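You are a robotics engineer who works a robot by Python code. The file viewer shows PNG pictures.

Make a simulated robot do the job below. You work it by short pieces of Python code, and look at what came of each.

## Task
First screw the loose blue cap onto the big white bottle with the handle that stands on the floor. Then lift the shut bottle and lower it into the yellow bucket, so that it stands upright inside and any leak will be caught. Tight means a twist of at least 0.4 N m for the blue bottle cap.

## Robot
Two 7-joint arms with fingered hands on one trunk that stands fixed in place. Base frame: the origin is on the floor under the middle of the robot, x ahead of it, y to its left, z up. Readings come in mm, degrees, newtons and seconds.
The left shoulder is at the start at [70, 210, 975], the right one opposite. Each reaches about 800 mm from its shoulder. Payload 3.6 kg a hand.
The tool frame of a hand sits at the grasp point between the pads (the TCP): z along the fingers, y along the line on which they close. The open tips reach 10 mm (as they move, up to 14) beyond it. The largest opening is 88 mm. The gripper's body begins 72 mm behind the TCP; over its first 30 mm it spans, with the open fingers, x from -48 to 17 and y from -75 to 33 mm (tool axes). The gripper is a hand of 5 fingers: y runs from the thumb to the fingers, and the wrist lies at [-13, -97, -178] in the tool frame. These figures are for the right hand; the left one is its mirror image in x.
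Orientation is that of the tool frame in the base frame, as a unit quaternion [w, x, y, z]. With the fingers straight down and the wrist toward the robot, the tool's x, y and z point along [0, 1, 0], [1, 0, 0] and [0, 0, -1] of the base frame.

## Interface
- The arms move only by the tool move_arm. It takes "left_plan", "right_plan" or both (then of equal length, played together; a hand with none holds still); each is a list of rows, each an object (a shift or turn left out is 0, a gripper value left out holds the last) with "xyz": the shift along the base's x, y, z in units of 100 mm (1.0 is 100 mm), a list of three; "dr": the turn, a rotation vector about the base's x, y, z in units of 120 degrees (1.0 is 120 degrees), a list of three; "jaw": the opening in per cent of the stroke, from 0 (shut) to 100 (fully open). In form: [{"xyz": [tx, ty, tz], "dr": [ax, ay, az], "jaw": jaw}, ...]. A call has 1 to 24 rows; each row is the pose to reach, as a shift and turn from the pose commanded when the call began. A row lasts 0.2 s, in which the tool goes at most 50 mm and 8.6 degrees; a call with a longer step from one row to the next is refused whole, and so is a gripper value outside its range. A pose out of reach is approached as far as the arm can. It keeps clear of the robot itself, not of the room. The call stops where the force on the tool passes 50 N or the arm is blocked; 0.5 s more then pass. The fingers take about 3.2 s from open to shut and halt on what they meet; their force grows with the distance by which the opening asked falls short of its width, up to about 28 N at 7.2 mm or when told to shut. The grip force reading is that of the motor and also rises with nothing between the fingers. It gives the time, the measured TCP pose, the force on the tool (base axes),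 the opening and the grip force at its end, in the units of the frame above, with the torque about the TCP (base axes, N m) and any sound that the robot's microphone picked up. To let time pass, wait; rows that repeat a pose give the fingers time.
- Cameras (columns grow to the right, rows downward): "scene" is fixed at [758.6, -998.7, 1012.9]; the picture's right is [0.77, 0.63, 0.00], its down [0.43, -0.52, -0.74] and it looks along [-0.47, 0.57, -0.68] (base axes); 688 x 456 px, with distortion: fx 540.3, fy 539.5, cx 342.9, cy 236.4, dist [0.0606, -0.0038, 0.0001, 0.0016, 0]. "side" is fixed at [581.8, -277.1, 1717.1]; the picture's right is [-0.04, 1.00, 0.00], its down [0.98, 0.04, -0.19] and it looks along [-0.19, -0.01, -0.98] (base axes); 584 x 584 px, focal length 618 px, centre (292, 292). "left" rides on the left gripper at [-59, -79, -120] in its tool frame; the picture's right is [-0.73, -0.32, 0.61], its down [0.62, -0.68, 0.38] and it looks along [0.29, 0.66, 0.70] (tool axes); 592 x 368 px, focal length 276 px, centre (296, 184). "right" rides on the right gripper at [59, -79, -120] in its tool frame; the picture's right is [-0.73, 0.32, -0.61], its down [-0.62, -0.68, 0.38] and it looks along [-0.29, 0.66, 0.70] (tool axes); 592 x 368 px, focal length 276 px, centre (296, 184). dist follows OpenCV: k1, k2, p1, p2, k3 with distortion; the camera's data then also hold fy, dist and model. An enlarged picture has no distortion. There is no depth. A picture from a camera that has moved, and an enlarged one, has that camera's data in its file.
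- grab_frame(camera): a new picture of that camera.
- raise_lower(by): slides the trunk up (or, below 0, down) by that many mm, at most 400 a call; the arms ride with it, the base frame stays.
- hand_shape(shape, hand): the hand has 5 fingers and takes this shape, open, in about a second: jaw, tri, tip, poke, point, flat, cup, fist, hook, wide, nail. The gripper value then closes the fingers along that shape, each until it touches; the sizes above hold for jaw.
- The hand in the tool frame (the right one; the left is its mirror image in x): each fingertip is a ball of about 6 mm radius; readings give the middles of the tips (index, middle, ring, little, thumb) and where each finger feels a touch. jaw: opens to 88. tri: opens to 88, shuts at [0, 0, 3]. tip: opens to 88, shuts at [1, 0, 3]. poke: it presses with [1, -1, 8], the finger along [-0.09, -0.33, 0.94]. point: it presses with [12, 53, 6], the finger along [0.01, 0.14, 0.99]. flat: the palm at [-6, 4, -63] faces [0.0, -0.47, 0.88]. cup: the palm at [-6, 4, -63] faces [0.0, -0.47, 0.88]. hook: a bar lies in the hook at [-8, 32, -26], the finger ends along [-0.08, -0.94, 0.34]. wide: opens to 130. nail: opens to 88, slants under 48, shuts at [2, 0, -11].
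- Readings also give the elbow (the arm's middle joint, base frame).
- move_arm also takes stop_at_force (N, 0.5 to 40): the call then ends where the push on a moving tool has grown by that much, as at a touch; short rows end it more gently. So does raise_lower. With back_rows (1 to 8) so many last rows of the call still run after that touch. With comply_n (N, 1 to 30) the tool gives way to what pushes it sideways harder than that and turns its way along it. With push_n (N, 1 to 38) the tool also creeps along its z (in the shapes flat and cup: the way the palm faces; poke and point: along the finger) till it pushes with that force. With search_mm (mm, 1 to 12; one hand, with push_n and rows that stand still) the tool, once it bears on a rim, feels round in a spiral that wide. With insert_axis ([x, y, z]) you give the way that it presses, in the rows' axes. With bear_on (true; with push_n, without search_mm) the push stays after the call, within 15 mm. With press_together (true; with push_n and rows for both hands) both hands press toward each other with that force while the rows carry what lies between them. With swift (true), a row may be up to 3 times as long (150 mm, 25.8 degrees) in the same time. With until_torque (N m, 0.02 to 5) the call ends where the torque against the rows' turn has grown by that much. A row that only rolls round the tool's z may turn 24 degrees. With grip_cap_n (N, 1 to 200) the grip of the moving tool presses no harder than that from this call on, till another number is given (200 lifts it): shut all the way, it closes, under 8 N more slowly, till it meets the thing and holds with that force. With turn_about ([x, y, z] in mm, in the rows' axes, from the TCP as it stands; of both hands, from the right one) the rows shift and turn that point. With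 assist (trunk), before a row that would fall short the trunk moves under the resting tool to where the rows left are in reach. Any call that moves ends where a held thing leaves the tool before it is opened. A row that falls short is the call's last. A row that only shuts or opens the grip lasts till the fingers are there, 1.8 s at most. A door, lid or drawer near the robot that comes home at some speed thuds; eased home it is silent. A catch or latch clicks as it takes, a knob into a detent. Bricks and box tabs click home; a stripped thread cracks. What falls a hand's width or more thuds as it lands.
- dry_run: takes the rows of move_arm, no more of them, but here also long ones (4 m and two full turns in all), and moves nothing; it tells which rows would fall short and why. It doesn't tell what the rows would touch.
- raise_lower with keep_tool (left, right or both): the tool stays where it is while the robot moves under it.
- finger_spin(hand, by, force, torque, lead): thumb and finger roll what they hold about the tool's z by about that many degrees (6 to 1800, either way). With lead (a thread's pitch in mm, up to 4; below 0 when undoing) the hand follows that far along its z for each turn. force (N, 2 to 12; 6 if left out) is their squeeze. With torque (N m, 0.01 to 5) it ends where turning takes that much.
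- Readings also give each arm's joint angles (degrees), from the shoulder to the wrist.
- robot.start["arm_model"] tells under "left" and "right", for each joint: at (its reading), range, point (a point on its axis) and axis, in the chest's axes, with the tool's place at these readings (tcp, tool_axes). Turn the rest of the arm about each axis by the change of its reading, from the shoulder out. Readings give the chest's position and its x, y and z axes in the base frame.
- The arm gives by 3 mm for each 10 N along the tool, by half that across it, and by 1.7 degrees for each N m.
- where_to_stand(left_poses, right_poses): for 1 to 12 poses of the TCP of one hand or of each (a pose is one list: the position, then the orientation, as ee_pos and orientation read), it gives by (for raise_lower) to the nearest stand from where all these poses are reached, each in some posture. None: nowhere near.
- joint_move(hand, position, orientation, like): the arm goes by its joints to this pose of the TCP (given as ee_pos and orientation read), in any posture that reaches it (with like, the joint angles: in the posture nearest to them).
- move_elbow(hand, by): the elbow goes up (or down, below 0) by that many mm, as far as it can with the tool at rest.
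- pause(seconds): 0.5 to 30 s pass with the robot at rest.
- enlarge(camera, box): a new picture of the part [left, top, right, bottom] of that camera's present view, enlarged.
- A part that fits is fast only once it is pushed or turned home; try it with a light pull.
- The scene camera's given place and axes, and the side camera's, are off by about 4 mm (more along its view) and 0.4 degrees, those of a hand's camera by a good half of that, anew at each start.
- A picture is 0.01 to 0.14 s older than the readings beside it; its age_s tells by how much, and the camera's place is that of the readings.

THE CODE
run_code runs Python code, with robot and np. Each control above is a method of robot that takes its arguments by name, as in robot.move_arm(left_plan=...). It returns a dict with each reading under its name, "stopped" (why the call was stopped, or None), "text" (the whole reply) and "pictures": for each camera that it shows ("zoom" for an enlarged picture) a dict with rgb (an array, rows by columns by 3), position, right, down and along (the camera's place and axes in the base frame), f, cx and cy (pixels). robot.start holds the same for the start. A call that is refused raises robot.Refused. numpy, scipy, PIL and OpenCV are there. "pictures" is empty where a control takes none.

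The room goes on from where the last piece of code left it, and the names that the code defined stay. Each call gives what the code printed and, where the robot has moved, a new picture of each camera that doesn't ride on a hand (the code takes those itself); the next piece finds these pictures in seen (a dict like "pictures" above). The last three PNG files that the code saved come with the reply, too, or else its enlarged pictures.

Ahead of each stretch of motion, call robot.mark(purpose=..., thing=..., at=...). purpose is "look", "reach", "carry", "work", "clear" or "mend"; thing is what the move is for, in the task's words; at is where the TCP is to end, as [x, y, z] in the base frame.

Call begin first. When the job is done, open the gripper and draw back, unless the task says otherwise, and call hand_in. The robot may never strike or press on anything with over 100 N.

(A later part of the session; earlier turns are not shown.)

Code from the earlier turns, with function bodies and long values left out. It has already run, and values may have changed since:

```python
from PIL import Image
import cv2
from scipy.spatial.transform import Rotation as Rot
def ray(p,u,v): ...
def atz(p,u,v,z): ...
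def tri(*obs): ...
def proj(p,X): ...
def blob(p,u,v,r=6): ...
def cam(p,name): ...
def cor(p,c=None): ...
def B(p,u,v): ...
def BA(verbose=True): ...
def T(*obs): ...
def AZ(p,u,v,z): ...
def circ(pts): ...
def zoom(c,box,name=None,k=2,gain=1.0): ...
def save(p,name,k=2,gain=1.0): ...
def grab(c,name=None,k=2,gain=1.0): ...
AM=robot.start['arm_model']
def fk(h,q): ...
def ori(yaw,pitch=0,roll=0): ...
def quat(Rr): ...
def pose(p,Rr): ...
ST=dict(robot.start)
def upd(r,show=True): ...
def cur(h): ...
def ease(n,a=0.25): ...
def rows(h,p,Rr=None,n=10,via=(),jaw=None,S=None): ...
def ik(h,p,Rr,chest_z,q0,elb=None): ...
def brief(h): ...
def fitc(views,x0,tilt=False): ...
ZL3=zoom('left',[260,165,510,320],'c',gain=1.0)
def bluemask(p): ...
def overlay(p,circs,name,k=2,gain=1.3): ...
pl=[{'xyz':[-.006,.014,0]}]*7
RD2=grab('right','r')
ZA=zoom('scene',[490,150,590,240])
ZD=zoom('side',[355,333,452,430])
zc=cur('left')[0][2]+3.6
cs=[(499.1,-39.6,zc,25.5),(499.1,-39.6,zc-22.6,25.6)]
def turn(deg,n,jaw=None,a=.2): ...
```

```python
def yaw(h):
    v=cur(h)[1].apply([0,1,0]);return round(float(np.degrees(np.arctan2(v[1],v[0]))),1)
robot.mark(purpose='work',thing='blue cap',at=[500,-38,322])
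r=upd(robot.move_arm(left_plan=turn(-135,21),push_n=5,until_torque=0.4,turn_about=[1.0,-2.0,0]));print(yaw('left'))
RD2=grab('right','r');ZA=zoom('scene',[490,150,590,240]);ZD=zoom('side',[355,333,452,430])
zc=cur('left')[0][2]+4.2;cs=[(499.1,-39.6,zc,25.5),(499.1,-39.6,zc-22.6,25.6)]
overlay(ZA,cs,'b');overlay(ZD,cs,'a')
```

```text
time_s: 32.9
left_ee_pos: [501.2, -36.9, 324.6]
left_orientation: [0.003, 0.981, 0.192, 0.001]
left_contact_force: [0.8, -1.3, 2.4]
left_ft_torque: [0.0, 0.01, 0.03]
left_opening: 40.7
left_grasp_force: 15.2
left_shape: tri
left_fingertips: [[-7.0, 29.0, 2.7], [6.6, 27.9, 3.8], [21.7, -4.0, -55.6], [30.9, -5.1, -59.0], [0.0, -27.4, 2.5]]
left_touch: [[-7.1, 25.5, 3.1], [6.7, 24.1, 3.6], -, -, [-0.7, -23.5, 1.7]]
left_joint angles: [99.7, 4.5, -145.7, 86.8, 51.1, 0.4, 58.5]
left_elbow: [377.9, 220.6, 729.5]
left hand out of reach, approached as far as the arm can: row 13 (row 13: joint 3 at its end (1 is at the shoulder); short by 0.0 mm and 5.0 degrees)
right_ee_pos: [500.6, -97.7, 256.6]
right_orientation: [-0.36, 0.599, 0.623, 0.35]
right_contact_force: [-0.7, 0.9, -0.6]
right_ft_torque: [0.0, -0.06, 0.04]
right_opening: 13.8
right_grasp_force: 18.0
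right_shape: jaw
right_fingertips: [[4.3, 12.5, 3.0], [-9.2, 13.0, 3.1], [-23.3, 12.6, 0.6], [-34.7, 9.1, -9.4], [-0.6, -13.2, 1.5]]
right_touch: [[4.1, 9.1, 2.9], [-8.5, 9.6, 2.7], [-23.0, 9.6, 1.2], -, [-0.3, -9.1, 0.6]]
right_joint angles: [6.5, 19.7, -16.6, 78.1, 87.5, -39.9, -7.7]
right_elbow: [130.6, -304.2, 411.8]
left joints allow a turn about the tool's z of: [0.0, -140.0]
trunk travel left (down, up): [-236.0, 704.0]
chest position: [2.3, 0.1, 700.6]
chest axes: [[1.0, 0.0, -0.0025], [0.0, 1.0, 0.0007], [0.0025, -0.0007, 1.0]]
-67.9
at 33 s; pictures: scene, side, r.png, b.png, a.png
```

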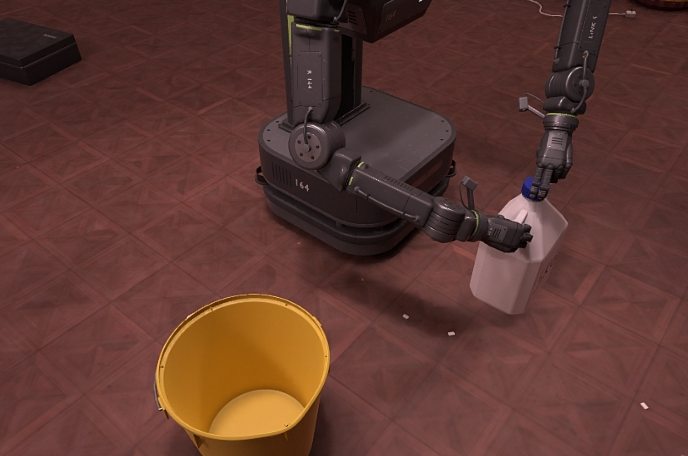

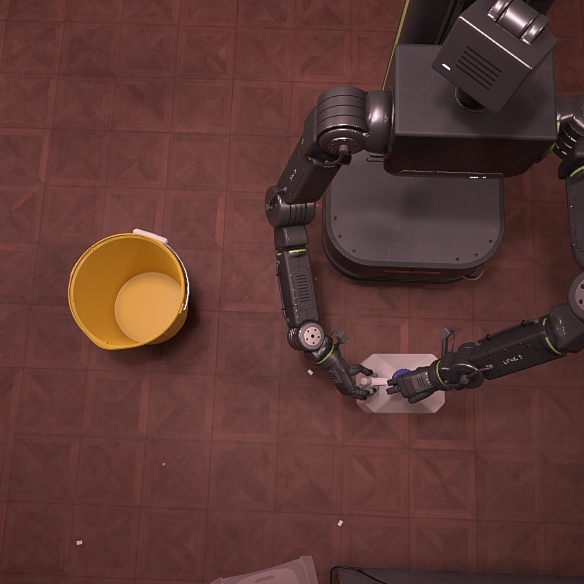

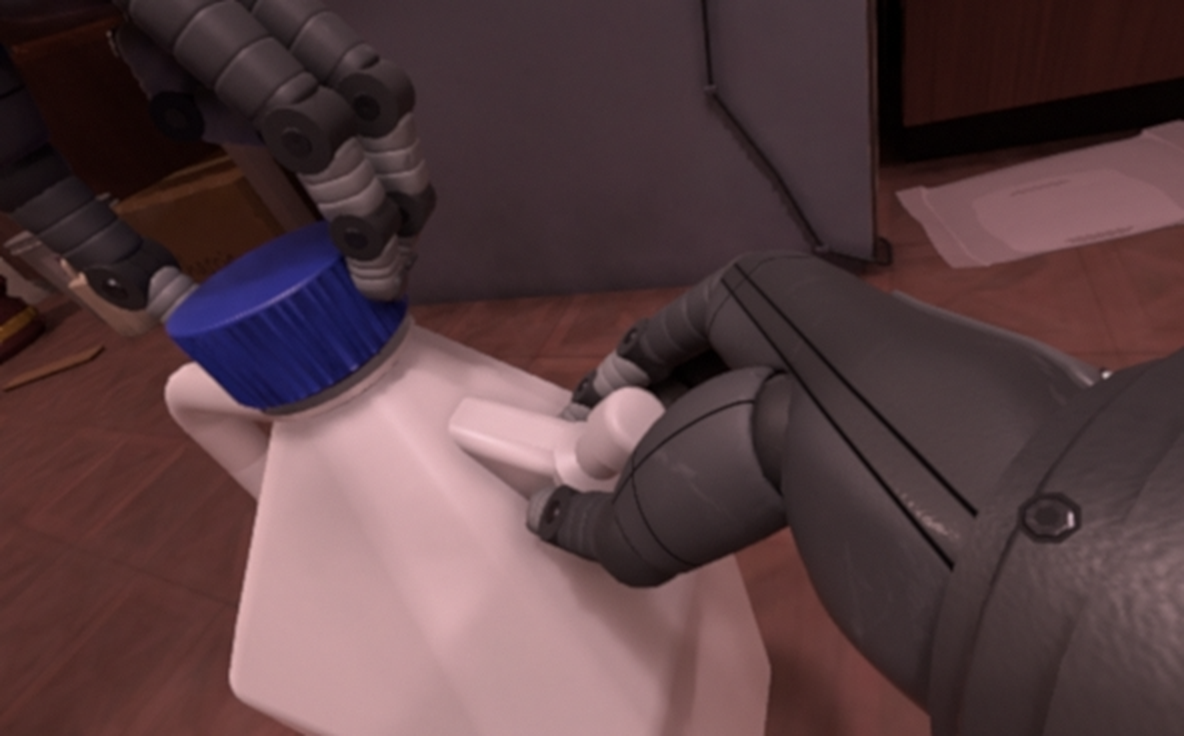

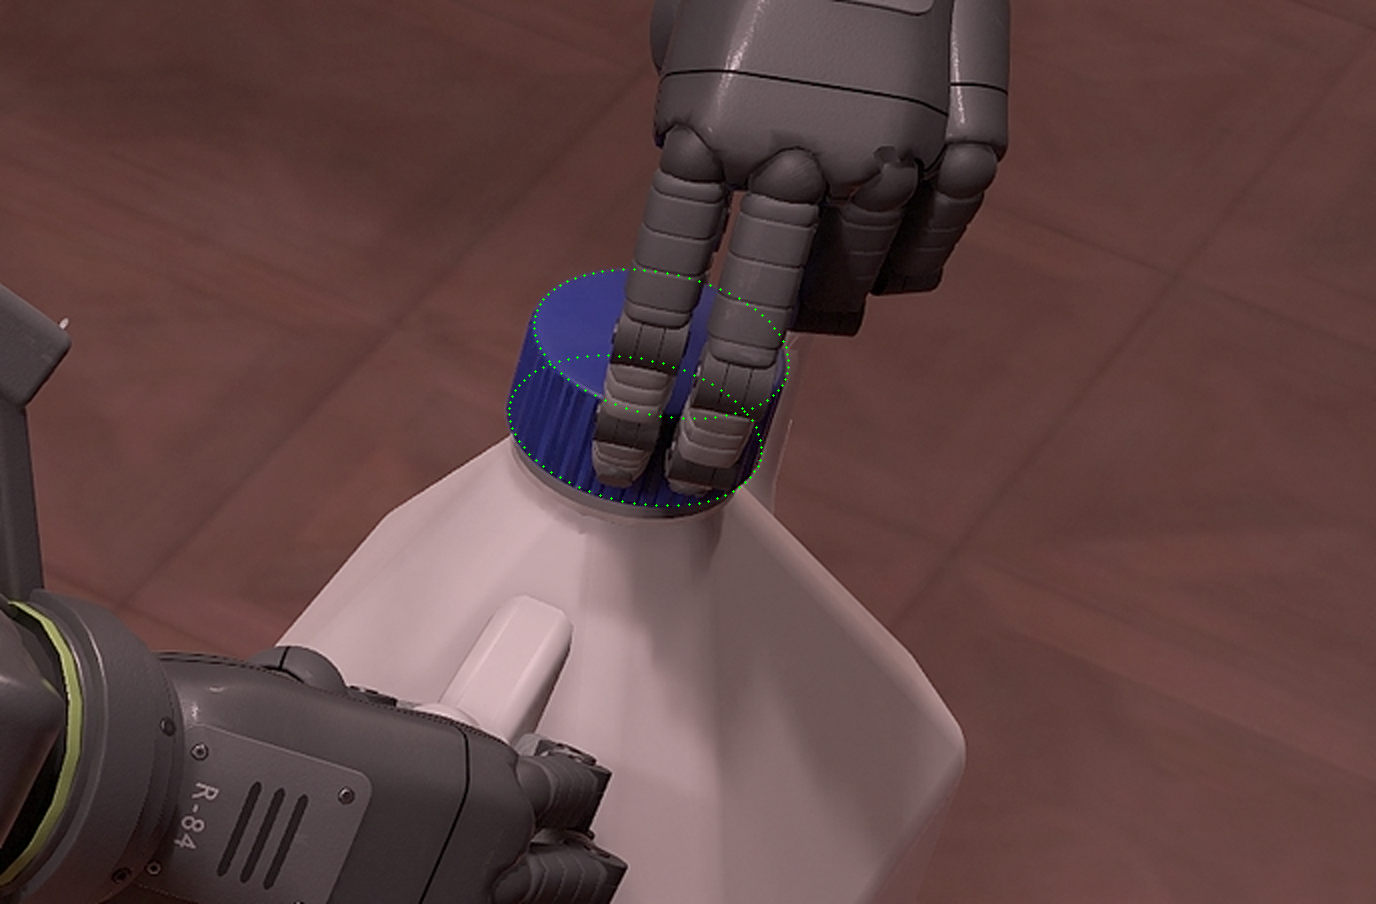

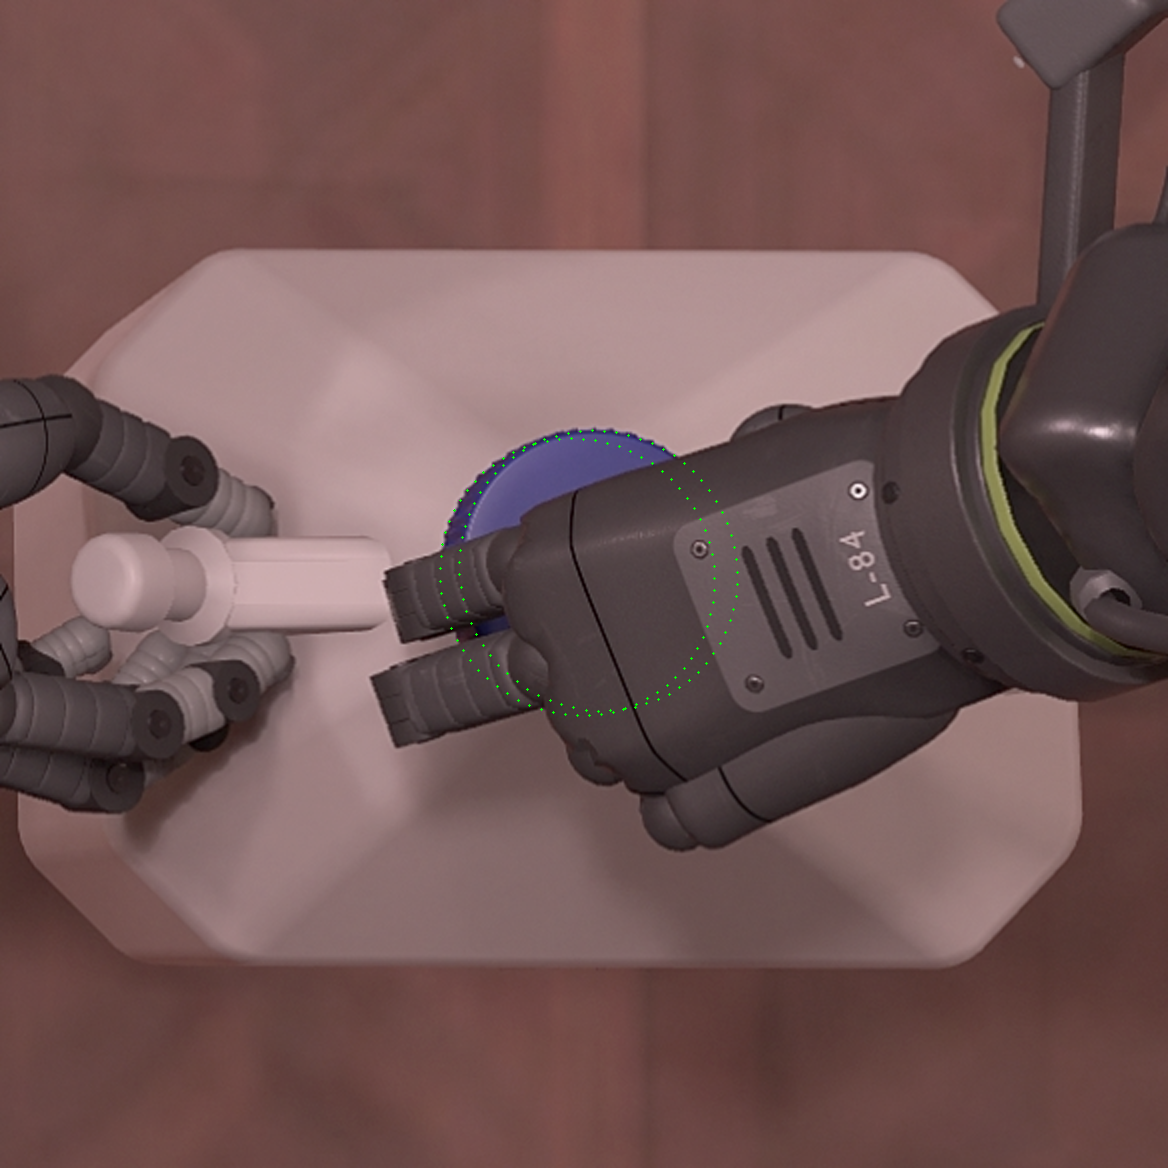

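```python
def jac(h,q):
    t0,M0,p0=fk(h,q);J=np.zeros((6,7));E=np.zeros(7)
    for i in range(7):
        d=q.copy();d[i]+=.01;t,M,pp=fk(h,d);J[:3,i]=(t-t0)/.01;J[3:,i]=Rot.from_matrix(M@M0.T).as_rotvec(degrees=True)/.01;E[i]=(pp[3,2]-p0[3,2])/.01
    return J,E
def sweep(h,q,deg,step=2.):
    q=np.array(q,float);lo,hi=np.array(AM[h]['range']).T;done=0
    while abs(done)<abs(deg):
        J,_=jac(h,q);q2=q+np.linalg.pinv(J)@np.r_[0,0,0,0,0,np.sign(deg)*step]
        if (q2<lo).any() or (q2>hi).any():break
        q=q2;done+=np.sign(deg)*step
    return done,q
def elb(h,q,by):
    q=np.array(q,float);z0=fk(h,q)[2][3,2]
    for _ in range(600):
        if abs(fk(h,q)[2][3,2]-z0)>=abs(by):break
        J,E=jac(h,q);n=np.linalg.svd(J)[2][-1];n*=np.sign(n@E)*np.sign(by);q=q+n*.7
    return q
print(sweep('left',[82.6,4.4,-117.9,91,44.4,-76.1,119.2],-135))
q0=np.array(ST['left_joint angles'])
for by in (0,-40,-80,-120,-160,-200,-240):
    q=elb('left',q0,by);a,qa=sweep('left',q,-120);b,qb=sweep('left',q,120);print(by,q,'cw to',-68+a,'ccw to',-68+b,qb)
```

```text
(np.float64(-84.0), array([ 101.2,    4.1, -146.9,   87.7,   43.3,    2.3,   66.9]))
0 [  99.7    4.5 -145.7   86.8   51.1    0.4   58.5] cw to -68 ccw to 14.0 [  77.9    6.2 -112.3   90.    39.4  -80.2  114.2]
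-40 [  91.2   13.9 -130.3   86.8  -95.6   13.   191.7] cw to -68 ccw to -68 [  91.2   13.9 -130.3   86.8  -95.6   13.   191.7]
-80 [  82.4   19.5 -116.5   86.8 -101.6   23.5  186.7] cw to -68 ccw to -68 [  82.4   19.5 -116.5   86.8 -101.6   23.5  186.7]
-120 [  72.9   22.7 -102.6   86.8 -107.    33.   181.5] cw to -68 ccw to -68 [  72.9   22.7 -102.6   86.8 -107.    33.   181.5]
-160 [  62.9   23.7  -88.5   86.8 -112.6   42.1  176.2] cw to -68 ccw to -68 [  62.9   23.7  -88.5   86.8 -112.6   42.1  176.2]
-200 [  52.7   22.3  -74.    86.8 -118.6   51.1  170.3] cw to -128.0 ccw to -68 [  52.7   22.3  -74.    86.8 -118.6   51.1  170.3]
-240 [  42.    17.8  -58.    86.8 -126.2   60.9  162.8] cw to -118.0 ccw to -62.0 [  40.5   17.8  -57.5   89.  -132.    61.   170.9]
at 33 s; pictures: none, as the robot has not moved
```

```python
qs=np.array([82.6,4.4,-117.9,91,44.4,-76.1,119.2])
for Y in (15,5,-5,-15,-25,-35):
    _,qy=sweep('left',qs,Y-15) if Y!=15 else (0,qs)
    for by in (0,-40,-80,-120,-160,-200):
        q=elb('left',qy,by)
        if abs(q[5])>81:continue
        a,qa=sweep('left',q,-170);b,qb=sweep('left',q,120);print(Y,by,q,'cw to',Y+a,'ccw to',Y+b,qa)
```

```text
15 0 [  82.6    4.4 -117.9   91.    44.4  -76.1  119.2] cw to -69.0 ccw to 23.0 [ 101.2    4.1 -146.9   87.7   43.3    2.3   66.9]
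5 0 [  84.1    6.7 -119.7   93.9   41.4  -69.6  113.3] cw to -69.0 ccw to 21.0 [ 101.2    4.1 -146.9   87.7   43.3    2.3   66.9]
5 -40 [  75.3   10.7 -109.    93.9   35.   -75.9  105.1] cw to -67.0 ccw to 11.0 [  99.4    7.5 -142.8   88.5   68.2   -2.3   40.1]
5 -80 [ 66.5  12.9 -98.4  93.9  28.3 -80.8  97. ] cw to -137.0 ccw to 5 [  71.6    1.5  -96.    41.4  123.2  -79.8 -104.9]
-5 0 [  85.6    9.  -121.5   95.9   38.8  -62.5  107.1] cw to -69.0 ccw to 21.0 [ 101.2    4.1 -146.9   87.7   43.3    2.3   66.9]
-5 -40 [  76.8   13.2 -110.6   95.9   33.9  -68.5   98.1] cw to -67.0 ccw to 11.0 [  99.4    7.5 -142.8   88.5   68.5   -2.4   39.7]
-5 -80 [ 67.8  15.6 -99.7  95.9  28.6 -73.5  89.6] cw to -137.0 ccw to 5.0 [  71.6    1.6  -95.9   41.6  123.   -79.8 -104.8]
-5 -120 [ 58.2  16.3 -88.3  95.9  22.5 -77.7  80.6] cw to -135.0 ccw to -1.0 [  68.9    3.1  -89.    44.3  115.6  -80.  -100.8]
-15 0 [  87.1   10.9 -123.3   97.1   36.9  -54.7  100.4] cw to -69.0 ccw to 21.0 [ 101.2    4.1 -146.9   87.7   43.3    2.3   66.9]
-15 -40 [  78.4   15.5 -112.3   97.1   33.7  -60.6   90.7] cw to -67.0 ccw to 11.0 [  99.4    7.5 -142.8   88.5   68.5   -2.4   39.7]
-15 -80 [  69.    18.2 -100.8   97.1   29.7  -65.7   81.3] cw to -137.0 ccw to 3.0 [  71.5    1.6  -95.7   41.7  122.7  -79.8 -104.7]
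-15 -120 [ 59.3  19.  -89.2  97.1  25.1 -70.2  72.1] cw to -135.0 ccw to -1.0 [  68.8    3.2  -88.8   44.5  115.2  -80.1 -100.7]
-15 -160 [ 49.   17.8 -76.7  97.1  19.5 -74.2  62.1] cw to -131.0 ccw to -7.0 [ 64.8   5.3 -80.1  48.8 106.1 -80.1 -94.5]
-15 -200 [ 37.8  13.9 -62.9  97.1  12.4 -77.5  50.2] cw to -125.0 ccw to -11.0 [ 59.1   7.1 -69.1  54.4  94.7 -80.7 -86.6]
-25 0 [  88.6   12.5 -125.2   97.3   36.   -46.2   93.3] cw to -69.0 ccw to 21.0 [ 101.2    4.1 -146.9   87.7   43.3    2.3   66.9]
-25 -40 [  79.9   17.3 -114.    97.3   34.7  -52.1   82.3] cw to -67.0 ccw to 11.0 [  99.3    7.6 -142.6   88.5   69.2   -2.6   38.8]
-25 -80 [  70.7   20.2 -102.5   97.3   32.4  -57.5   72.5] cw to -137.0 ccw to 3.0 [  71.5    1.7  -95.7   41.9  122.6  -79.7 -104.6]
-25 -120 [ 60.7  21.3 -90.2  97.3  29.1 -62.5  62.7] cw to -135.0 ccw to -3.0 [  68.7    3.2  -88.5   44.7  114.9  -80.1 -100.6]
-25 -160 [ 50.4  20.3 -77.4  97.3  24.8 -67.2  52.7] cw to -131.0 ccw to -7.0 [ 64.7   5.3 -79.8  48.9 105.8 -80.2 -94.5]
-25 -200 [ 39.4  16.7 -63.7  97.3  19.2 -71.5  41.3] cw to -125.0 ccw to -11.0 [ 59.1   7.1 -69.1  54.4  94.7 -80.7 -86.6]
-35 0 [  90.5   13.3 -127.7   96.7   36.5  -37.    85.8] cw to -69.0 ccw to 21.0 [ 101.2    4.1 -146.9   87.7   43.3    2.3   66.9]
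-35 -40 [  81.6   18.6 -115.7   96.7   37.6  -43.4   72.6] cw to -67.0 ccw to 9.0 [  99.     8.  -142.    88.5   71.3   -3.2   36.2]
-35 -80 [  72.3   21.8 -103.9   96.7   36.8  -49.3   61.9] cw to -137.0 ccw to 3.0 [  71.4    1.8  -95.4   42.1  122.1  -79.8 -104.5]
-35 -120 [ 62.5  23.1 -91.5  96.7  34.8 -54.9  52.1] cw to -135.0 ccw to -3.0 [  68.6    3.3  -88.3   44.9  114.5  -80.1 -100.5]
-35 -160 [ 52.3  22.3 -78.6  96.7  31.6 -60.4  42.2] cw to -131.0 ccw to -7.0 [ 64.7   5.3 -79.7  49.1 105.5 -80.2 -94.4]
-35 -200 [ 41.3  18.9 -64.6  96.7  27.1 -65.9  31.2] cw to -125.0 ccw to -11.0 [ 59.    7.1 -69.   54.5  94.5 -80.8 -86.6]
at 33 s; pictures: none, as the robot has not moved
```

```python
TOT=83
robot.mark(purpose='work',thing='blue cap',at=[498,-38.4,322])
def swing_back(Y,z,n=9):
    pl=[{'jaw':70}]+rows('left',[498.0,-38.4,z],ori(Y),n=n,S=ease(n,.2))
    return pl
pl=swing_back(-7,322,10)
print(robot.dry_run(left_plan=pl)['text'])
r=upd(robot.move_arm(left_plan=pl),False);brief('left');print(yaw('left'))
q=np.array(ST['left_joint angles'])
for by in (0,-40,-80,-120,-160):
    qq=elb('left',q,by);print(by,qq,sweep('left',qq,-170)[0],sweep('left',qq,90)[0])
RD2=grab('right','r')
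```

```text
every row is in reach
left fingertips at the last pose, as now bent (base frame): [[525.0, -48.0, 317.0], [526.0, -34.0, 316.0], [496.0, -17.0, 375.0], [498.0, -7.0, 379.0], [471.0, -35.0, 318.0]]
{'ee_pos': [497.0, -39.1, 320.2], 'orientation': [0.0, 0.75, 0.662, -0.005], 'contact_force': [0.4, 0.2, -0.8], 'ft_torque': [-0.01, 0.01, -0.01], 'opening': 62.2, 'grasp_force': 0.0, 'shape': 'tri', 'fingertips': [[-6.9, 36.9, 4.7], [7.1, 37.3, 4.2], [21.0, -6.2, -45.6], [30.0, -5.7, -51.8], [0.0, -37.9, 1.5]], 'joint angles': [80.0, 11.2, -115.8, 94.6, 35.5, -64.1, 100.6], 'elbow': [369.4, 243.6, 634.2], "joints allow a turn about the tool's z of": [60.0, -80.0]} stopped: None t 36.5
-7.1
0 [  80.    11.2 -115.8   94.6   35.5  -64.1  100.6] -60.0 24.0
-40 [  70.9   14.5 -104.6   94.6   30.4  -69.5   91.6] -130.0 14.0
-80 [ 61.5  16.  -93.1  94.6  24.7 -74.   82.5] -130.0 8.0
-120 [ 51.3  15.5 -80.8  94.6  18.1 -77.8  72.7] -126.0 4.0
-160 [ 40.1  12.4 -67.1  94.6   9.9 -80.7  61. ] -122.0 0
at 36 s; pictures: scene, side, r.png
```

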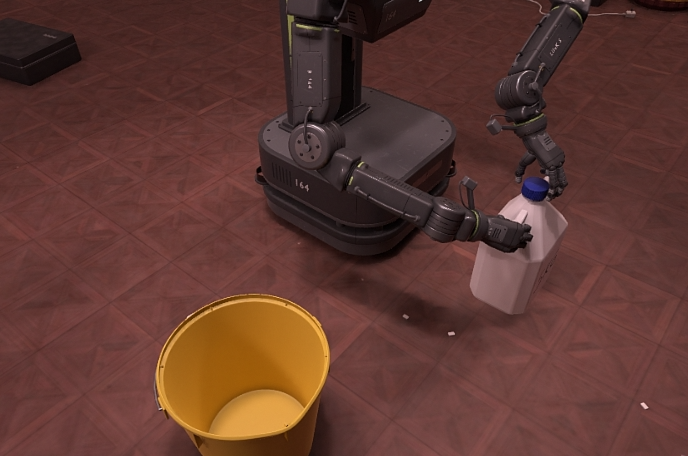

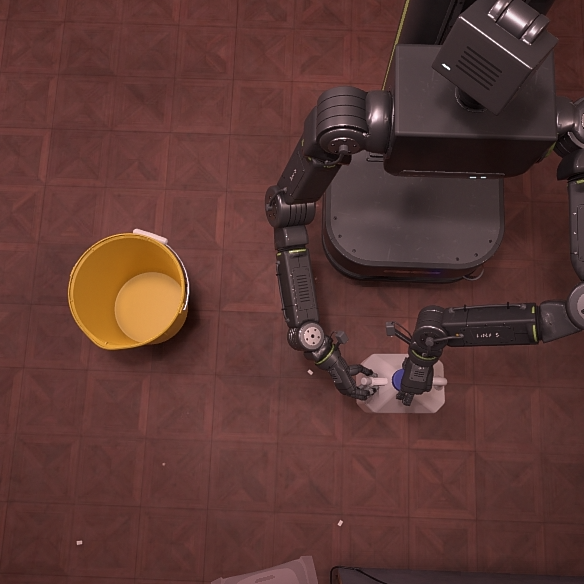

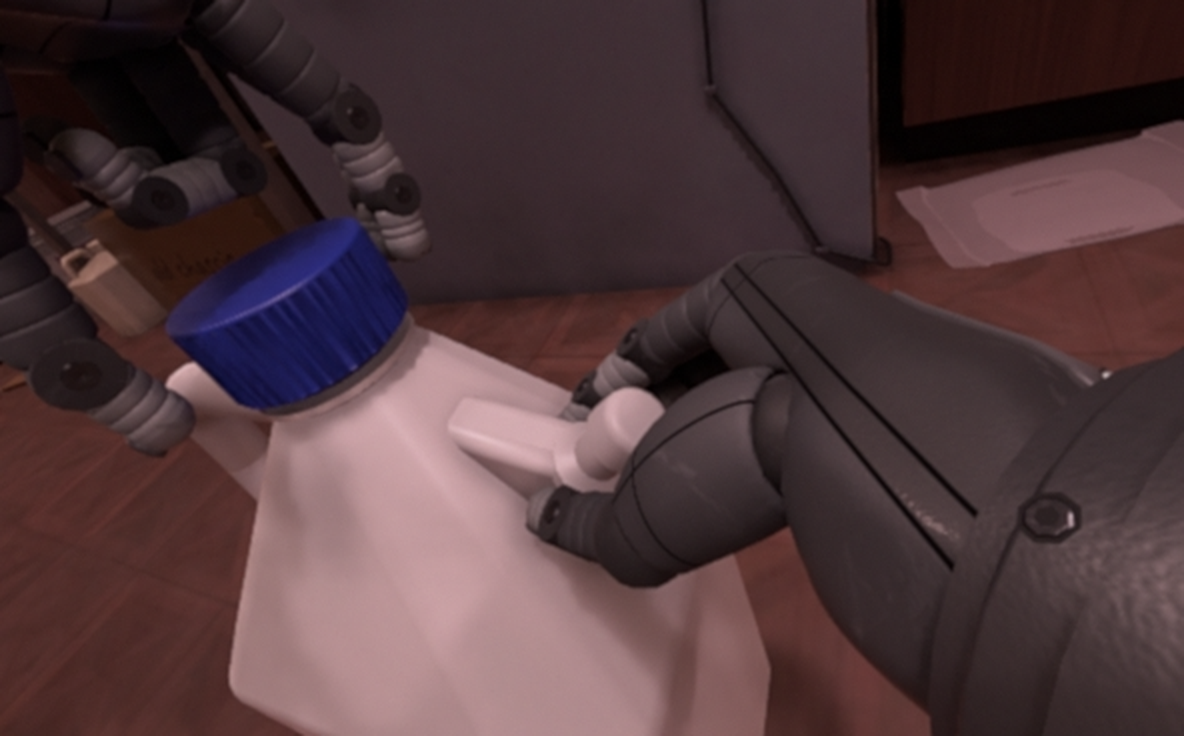

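```python
robot.mark(purpose='work',thing='blue cap',at=[498,-38.4,320])
r=upd(robot.move_elbow(hand='left',by=-100),False);brief('left')
d=np.array([498.2,-38.5,321])-cur('left')[0];d=np.clip(d,-2.5,2.5)
r=upd(robot.move_arm(left_plan=[{'xyz':(d/100).tolist(),'jaw':60},{'xyz':(d/100).tolist(),'jaw':0}],grip_cap_n=26),False);brief('left')
allow=r["left_joints allow a turn about the tool's z of"][0] if "left_joints allow a turn about the tool's z of" in r else [v for k,v in r.items() if k.startswith('left') and 'allow' in k][0][0]
y0=yaw('left')
if allow>=100 and np.linalg.norm(r['left_contact_force'])<8:
    r=upd(robot.move_arm(left_plan=turn(-min(120,allow),19),push_n=4,until_torque=0.5),False);brief('left');brief('right');TOT+=y0-yaw('left');print(yaw('left'),TOT)
RD2=grab('right','r')
```

```text
{'ee_pos': [497.0, -39.0, 320.2], 'orientation': [-0.001, 0.75, 0.662, -0.005], 'contact_force': [0.1, -0.4, 0.5], 'ft_torque': [-0.02, 0.0, 0.02], 'opening': 62.2, 'grasp_force': 0.0, 'shape': 'tri', 'fingertips': [[-6.9, 36.9, 4.7], [7.1, 37.3, 4.2], [21.0, -6.2, -45.6], [30.0, -5.7, -51.8], [0.0, -37.9, 1.5]], 'joint angles': [57.2, 15.9, -88.0, 94.5, 22.1, -75.8, 78.3], 'elbow': [326.6, 266.1, 533.3]} stopped: None t 37.7
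{'ee_pos': [498.4, -38.6, 321.1], 'orientation': [-0.001, 0.75, 0.662, -0.005], 'contact_force': [-0.8, -0.8, -0.5], 'ft_torque': [0.01, 0.04, 0.0], 'opening': 37.4, 'grasp_force': 25.9, 'shape': 'tri', 'fingertips': [[-6.4, 28.5, 2.3], [9.1, 26.8, 3.2], [21.0, -6.0, -51.0], [30.5, -5.7, -55.3], [-0.1, -28.1, 3.0]], 'touch': [[-6.2, 24.9, 3.5], [7.2, 25.5, 3.3], None, None, [-0.5, -24.6, 2.9]], 'joint angles': [57.3, 16.0, -87.8, 94.5, 22.3, -75.7, 78.2], 'elbow': [325.2, 267.2, 539.3], "joints allow a turn about the tool's z of": [130.0, -80.0]} stopped: None t 39.6
{'ee_pos': [499.6, -38.1, 319.0], 'orientation': [-0.001, 0.949, -0.317, 0.001], 'contact_force': [-0.1, 0.1, 3.7], 'ft_torque': [0.05, -0.04, 0.07], 'opening': 36.6, 'grasp_force': 25.9, 'shape': 'tri', 'fingertips': [[-6.4, 28.5, 2.3], [7.2, 27.6, 3.7], [22.4, -4.0, -55.6], [31.6, -4.4, -59.2], [0.5, -27.0, 2.4]], 'touch': [[-6.0, 24.7, 3.3], [8.5, 24.9, 3.8], None, None, [1.3, -23.7, 1.8]], 'joint angles': [66.3, 6.5, -86.7, 51.3, 109.2, -72.9, -91.2], 'elbow': [352.4, 215.9, 578.6], "joints allow a turn about the tool's z of": [10.0, -200.0]} stopped: None t 44.0
{'ee_pos': [500.4, -97.6, 256.4], 'orientation': [-0.36, 0.599, 0.623, 0.35], 'contact_force': [-0.7, 0.0, 0.5], 'ft_torque': [-0.01, -0.05, 0.06], 'opening': 13.6, 'grasp_force': 18.1, 'shape': 'jaw', 'fingertips': [[5.3, 11.9, 3.0], [-8.6, 11.7, 2.6], [-23.3, 12.1, 0.5], [-34.7, 9.1, -9.4], [1.2, -13.5, 1.9]], 'touch': [[5.1, 8.7, 3.2], [-9.1, 9.5, 2.7], [-22.5, 8.4, 1.0], None, [-0.2, -10.5, 0.6]], 'joint angles': [6.4, 19.7, -16.6, 78.0, 87.6, -39.9, -7.9], 'elbow': [132.2, -305.6, 415.0]} stopped: None t 44.0
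-126.9 202.8
at 44 s; pictures: scene, side, r.png
```

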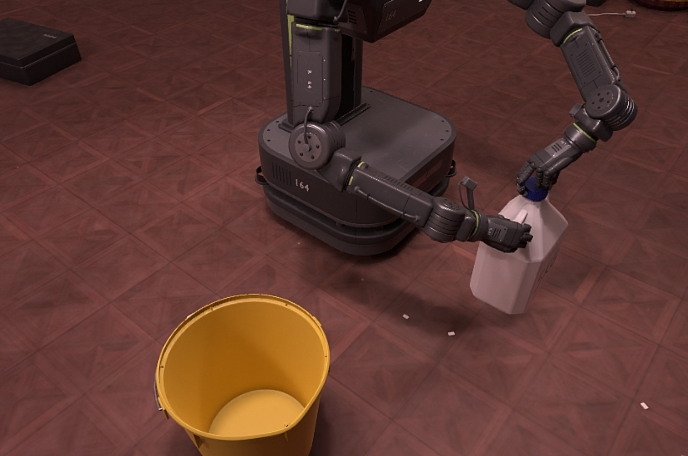

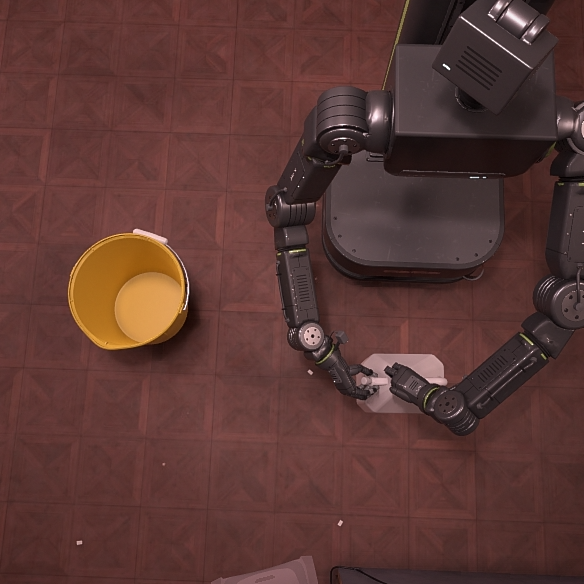

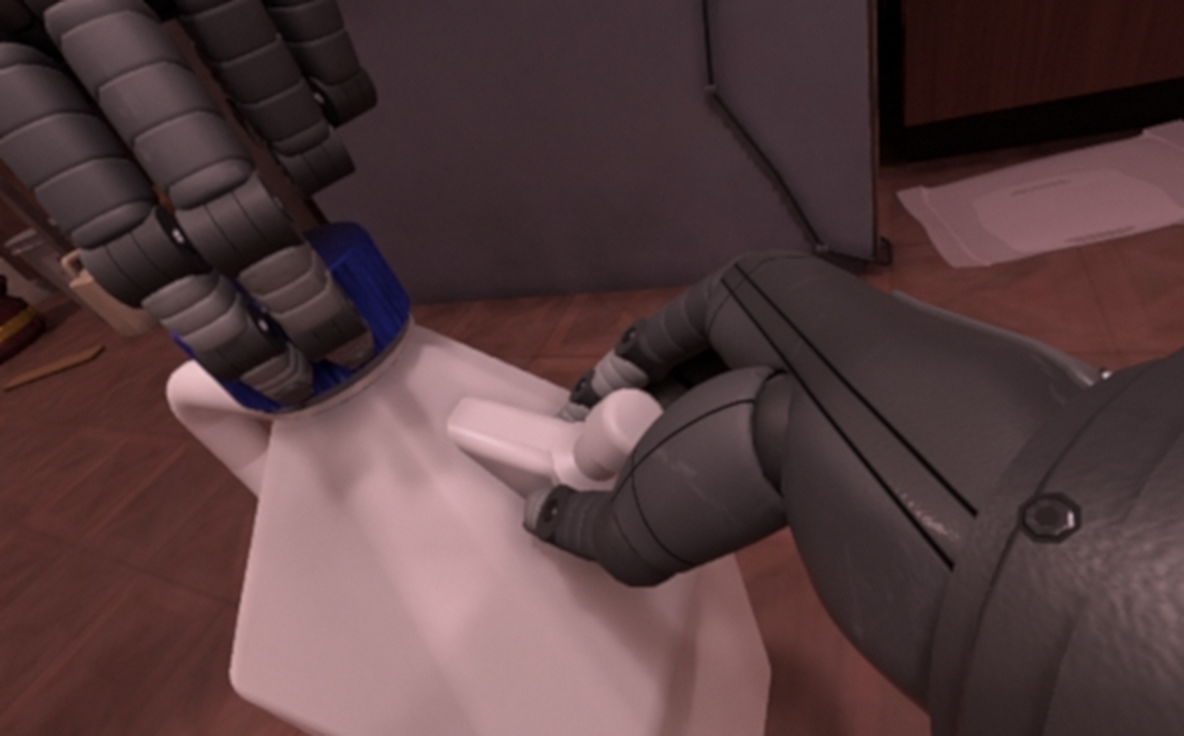

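```python
def allowed():return [v for k,v in r.items() if k.startswith('left') and 'allow' in k][0][0]
def stroke(z,tq=0.55,n=22):
    global r,TOT
    robot.mark(purpose='work',thing='blue cap',at=[498.3,-38.5,z])
    pl=[{'jaw':70}]+rows('left',[498.6,-38.3,z+1],ori(-7),n=12,S=ease(12,.2))
    r=upd(robot.move_arm(left_plan=pl),False);brief('left')
    if r['stopped'] or allowed()<90:return
    d=np.clip(np.array([498.3,-38.5,z])-cur('left')[0],-2.5,2.5)
    pl=[{'xyz':(d/100).tolist(),'jaw':60},{'xyz':(d/100).tolist(),'jaw':0}] if np.linalg.norm(d)>1.2 else [{'jaw':0}]
    r=upd(robot.move_arm(left_plan=pl),False);brief('left');y0=yaw('left')
    if np.linalg.norm(r['left_contact_force'])>8:return
    r=upd(robot.move_arm(left_plan=turn(-min(120,allowed()),n),push_n=4,until_torque=tq),False);brief('left');brief('right');TOT+=y0-yaw('left');print(yaw('left'),TOT)
stroke(320)
RD2=grab('right','r')
```

```text
{'ee_pos': [500.3, -38.6, 319.2], 'orientation': [0.001, 0.751, 0.661, -0.004], 'contact_force': [0.0, 0.4, 0.8], 'ft_torque': [0.01, 0.03, -0.04], 'opening': 62.3, 'grasp_force': 0.0, 'shape': 'tri', 'fingertips': [[-7.1, 36.9, 3.7], [7.2, 36.8, 3.5], [20.7, -6.5, -46.5], [31.0, -7.0, -52.4], [-0.7, -37.9, 3.4]], 'joint angles': [55.2, 16.0, -85.6, 94.5, 20.6, -75.9, 76.4], 'elbow': [320.5, 265.6, 531.0], "joints allow a turn about the tool's z of": [130.0, -80.0]} stopped: None t 48.4
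{'ee_pos': [495.2, -38.5, 320.6], 'orientation': [0.002, 0.752, 0.66, -0.004], 'contact_force': [0.7, -0.9, 0.0], 'ft_torque': [-0.05, 0.0, -0.08], 'opening': 38.4, 'grasp_force': 25.7, 'shape': 'tri', 'fingertips': [[-6.8, 29.8, 3.1], [8.1, 29.9, 2.9], [20.9, -6.4, -50.8], [30.1, -7.8, -57.3], [1.6, -25.7, 1.8]], 'touch': [[-7.0, 27.3, 2.4], [7.2, 26.8, 3.0], None, None, [-0.8, -22.4, 2.5]], 'joint angles': [55.1, 16.1, -85.7, 95.0, 20.4, -76.2, 76.6], 'elbow': [317.5, 266.8, 524.7], "joints allow a turn about the tool's z of": [140.0, -80.0]} stopped: None t 50.4
{'ee_pos': [498.1, -38.0, 316.8], 'orientation': [-0.003, 0.948, -0.317, 0.002], 'contact_force': [5.0, 2.4, 4.5], 'ft_torque': [-0.02, -0.01, 0.1], 'opening': 36.6, 'grasp_force': 26.1, 'shape': 'tri', 'fingertips': [[-7.8, 27.4, 3.2], [8.1, 28.0, 3.3], [22.4, -3.0, -54.8], [30.5, -5.2, -59.3], [2.4, -26.8, 2.2]], 'touch': [[-6.9, 25.6, 3.1], [7.2, 24.8, 2.7], None, None, [1.2, -24.3, 1.8]], 'joint angles': [65.7, 6.6, -85.5, 51.7, 107.7, -73.3, -90.7], 'elbow': [354.1, 217.1, 575.6], "joints allow a turn about the tool's z of": [10.0, -200.0]} stopped: None t 55.4
{'ee_pos': [500.1, -98.1, 256.2], 'orientation': [-0.36, 0.599, 0.623, 0.35], 'contact_force': [-2.8, -2.5, -0.2], 'ft_torque': [0.0, -0.12, 0.03], 'opening': 13.0, 'grasp_force': 18.1, 'shape': 'jaw', 'fingertips': [[5.8, 11.9, 3.1], [-8.6, 11.7, 2.6], [-22.1, 11.8, 0.3], [-34.7, 9.1, -9.4], [0.5, -12.4, 2.7]], 'touch': [[5.8, 7.8, 3.2], [-10.0, 8.7, 3.1], [-23.1, 8.1, 1.4], None, [1.1, -9.9, 1.5]], 'joint angles': [6.4, 19.8, -16.6, 78.1, 87.5, -39.9, -7.8], 'elbow': [132.2, -305.6, 415.0]} stopped: None t 55.4
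-127.0 322.3
at 55 s; pictures: scene, side, r.png
```

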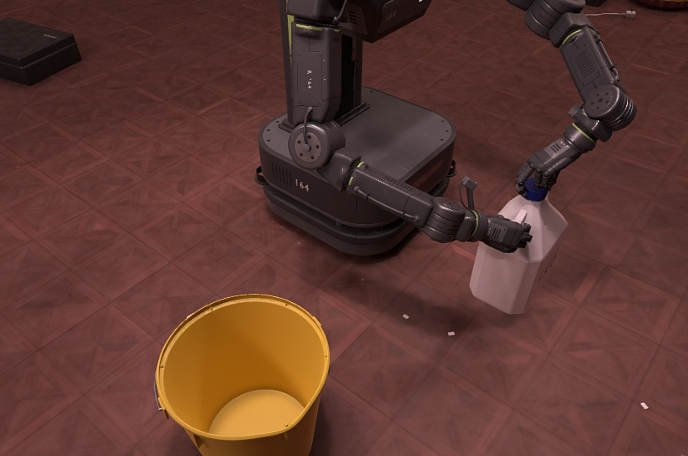

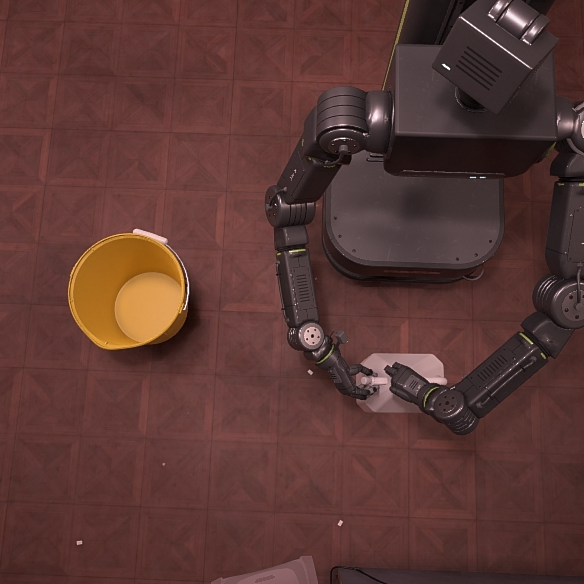

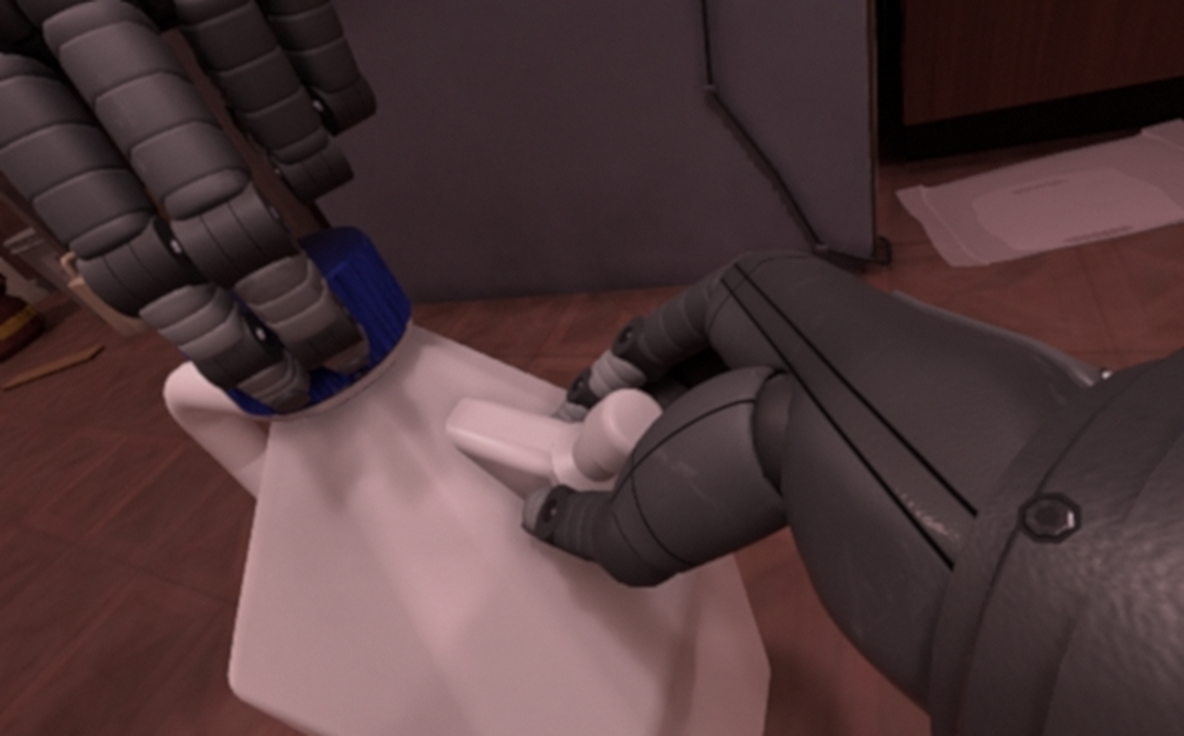

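```python
def stroke(sh,tq=0.55,n=24):
    global r,TOT
    robot.mark(purpose='work',thing='blue cap',at=[498.5,-38.5,318])
    pl=[{'jaw':70}]+rows('left',cur('left')[0]+sh,ori(-7),n=12,S=ease(12,.2))+[]
    last=dict(pl[-1]);last['jaw']=0;pl.append(last)
    r=upd(robot.move_arm(left_plan=pl),False);brief('left');y0=yaw('left')
    if r['stopped'] or allowed()<90 or np.linalg.norm(r['left_contact_force'])>8:return
    r=upd(robot.move_arm(left_plan=turn(-min(120,allowed()),n,a=.1),push_n=4,until_torque=tq),False);brief('left');brief('right');TOT+=y0-yaw('left');print(yaw('left'),TOT)
stroke(np.array([1.6,.2,3.8]))
RD2=grab('right','r')
```

```text
{'ee_pos': [498.0, -38.6, 319.6], 'orientation': [0.003, 0.75, 0.662, -0.003], 'contact_force': [1.6, 0.3, -0.1], 'ft_torque': [-0.04, -0.03, -0.03], 'opening': 36.6, 'grasp_force': 25.8, 'shape': 'tri', 'fingertips': [[-7.2, 28.0, 3.6], [7.7, 26.7, 2.7], [21.2, -6.3, -51.3], [30.4, -6.2, -55.8], [0.3, -27.9, 2.4]], 'touch': [[-7.4, 24.4, 2.7], [7.1, 23.6, 2.7], None, None, [0.4, -25.5, 3.2]], 'joint angles': [52.9, 15.9, -83.1, 94.9, 18.7, -76.9, 74.7], 'elbow': [313.8, 266.1, 517.5], "joints allow a turn about the tool's z of": [130.0, -80.0]} stopped: None t 61.7
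{'ee_pos': [500.1, -38.9, 317.2], 'orientation': [0.004, 0.95, -0.312, -0.001], 'contact_force': [3.5, -2.9, 5.2], 'ft_torque': [0.05, -0.05, 0.36], 'opening': 36.2, 'grasp_force': 25.8, 'shape': 'tri', 'fingertips': [[-7.2, 28.0, 3.6], [9.7, 25.7, 3.1], [20.8, -4.0, -54.7], [30.7, -4.8, -60.3], [-3.9, -28.5, 3.2]], 'touch': [[-6.1, 25.4, 2.1], [7.7, 23.0, 3.1], None, None, [-3.8, -25.0, 2.5]], 'joint angles': [64.8, 6.1, -83.4, 50.5, 106.5, -74.2, -90.9], 'elbow': [350.6, 211.0, 571.4], "joints allow a turn about the tool's z of": [10.0, -200.0]} stopped: None t 67.0
{'ee_pos': [500.3, -97.5, 255.6], 'orientation': [-0.361, 0.599, 0.624, 0.348], 'contact_force': [-4.2, 2.3, 0.0], 'ft_torque': [0.0, -0.04, -0.02], 'opening': 13.4, 'grasp_force': 18.3, 'shape': 'jaw', 'fingertips': [[5.0, 12.5, 2.7], [-8.6, 11.7, 2.6], [-22.1, 11.8, 0.3], [-34.7, 9.1, -9.4], [1.2, -13.7, 1.5]], 'touch': [[5.3, 7.8, 3.2], [-8.9, 7.9, 2.6], [-23.1, 7.9, 0.4], None, [-0.2, -9.9, 1.1]], 'joint angles': [6.3, 19.7, -16.7, 78.3, 87.3, -39.8, -7.5], 'elbow': [128.7, -306.6, 414.2]} stopped: None t 67.0
-126.4 441.6
at 67 s; pictures: scene, side, r.png
```

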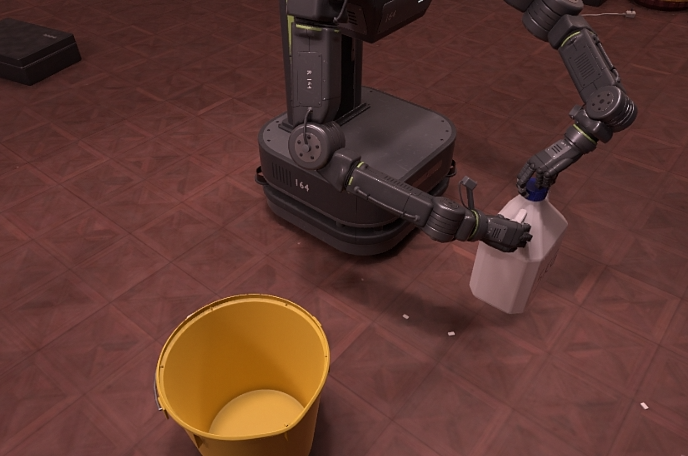

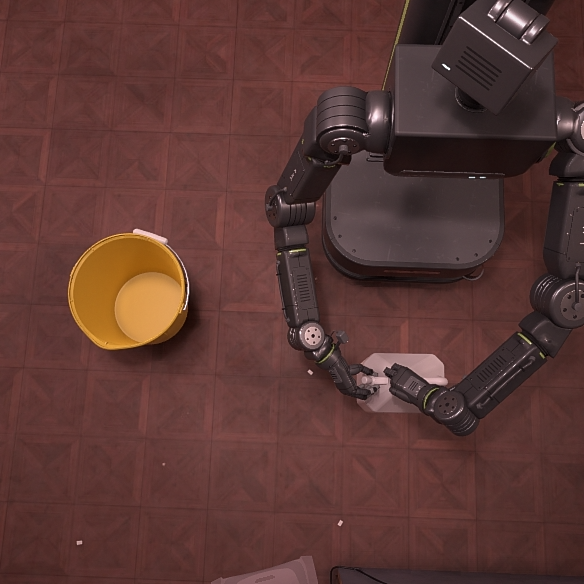

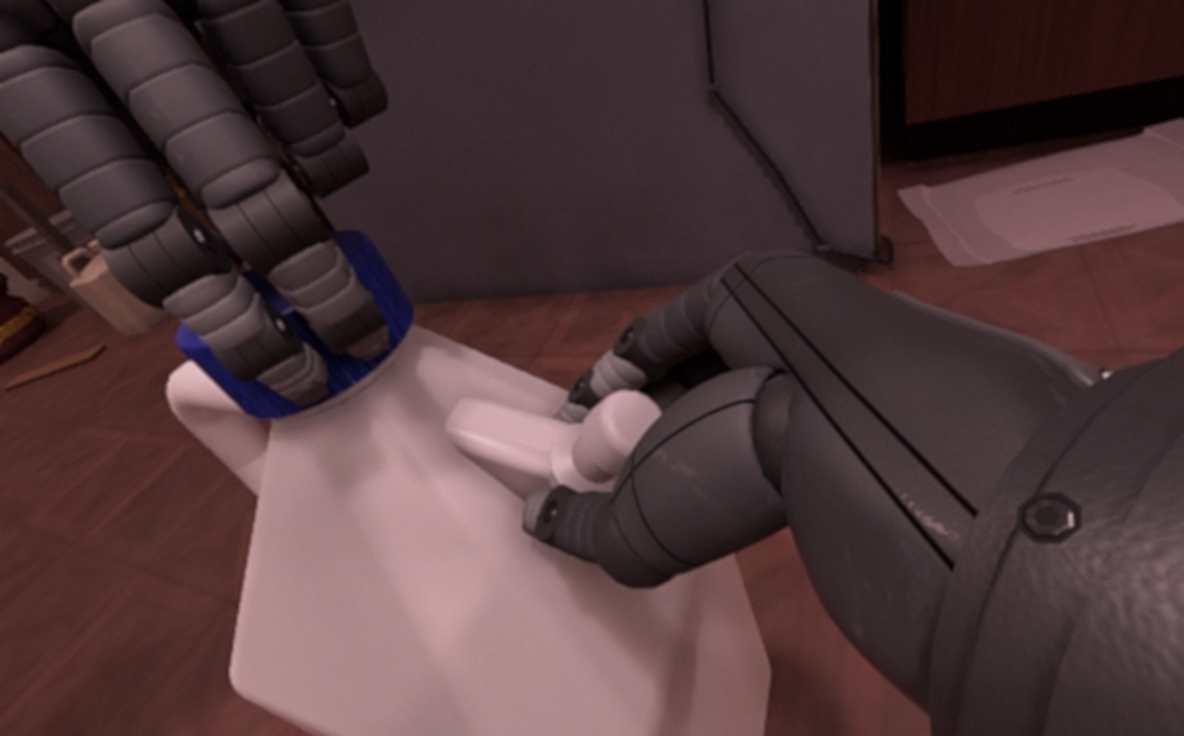

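```python
robot.mark(purpose='work',thing='blue cap',at=[499,-38.5,317])
y0=yaw('left')
r=upd(robot.move_arm(left_plan=turn(-7.5,5,a=.1),push_n=4,until_torque=0.32),False);brief('left');brief('right');TOT+=y0-yaw('left');print(yaw('left'),TOT)
RD3=grab('right','r');ZL4=zoom('left',[250,165,400,300],'c',gain=1.3)
```

```text
{'ee_pos': [499.9, -38.7, 317.0], 'orientation': [0.002, 0.929, -0.369, -0.004], 'contact_force': [4.4, -2.0, 3.4], 'ft_torque': [0.01, -0.04, 0.59], 'opening': 35.7, 'grasp_force': 25.9, 'shape': 'tri', 'fingertips': [[-7.7, 27.0, 2.5], [8.9, 27.0, 3.4], [20.8, -4.0, -54.7], [30.7, -4.8, -60.3], [-1.5, -29.5, 2.3]], 'touch': [[-5.7, 23.8, 4.3], [6.6, 23.3, 2.9], None, None, [-0.2, -25.0, 2.8]], 'joint angles': [65.5, 2.3, -83.4, 44.0, 106.8, -79.6, -98.7], 'elbow': [352.3, 194.7, 575.1], "joints allow a turn about the tool's z of": [0.0, -210.0]} stopped: None t 68.6
{'ee_pos': [499.9, -97.4, 255.4], 'orientation': [-0.361, 0.6, 0.623, 0.349], 'contact_force': [-5.6, 1.9, -0.2], 'ft_torque': [0.0, -0.08, -0.08], 'opening': 13.5, 'grasp_force': 17.6, 'shape': 'jaw', 'fingertips': [[5.6, 10.6, 3.3], [-9.5, 10.7, 2.0], [-22.7, 10.5, 0.6], [-34.7, 9.1, -9.4], [1.2, -13.7, 1.5]], 'touch': [[4.9, 7.9, 3.9], [-8.7, 7.1, 1.2], [-23.2, 7.0, 1.1], None, [1.2, -11.4, 0.2]], 'joint angles': [6.2, 19.7, -16.7, 78.4, 87.3, -39.7, -7.4], 'elbow': [128.9, -305.4, 412.5]} stopped: None t 68.6
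-133.3 448.5
at 69 s; pictures: scene, side, r.png, c.png
```

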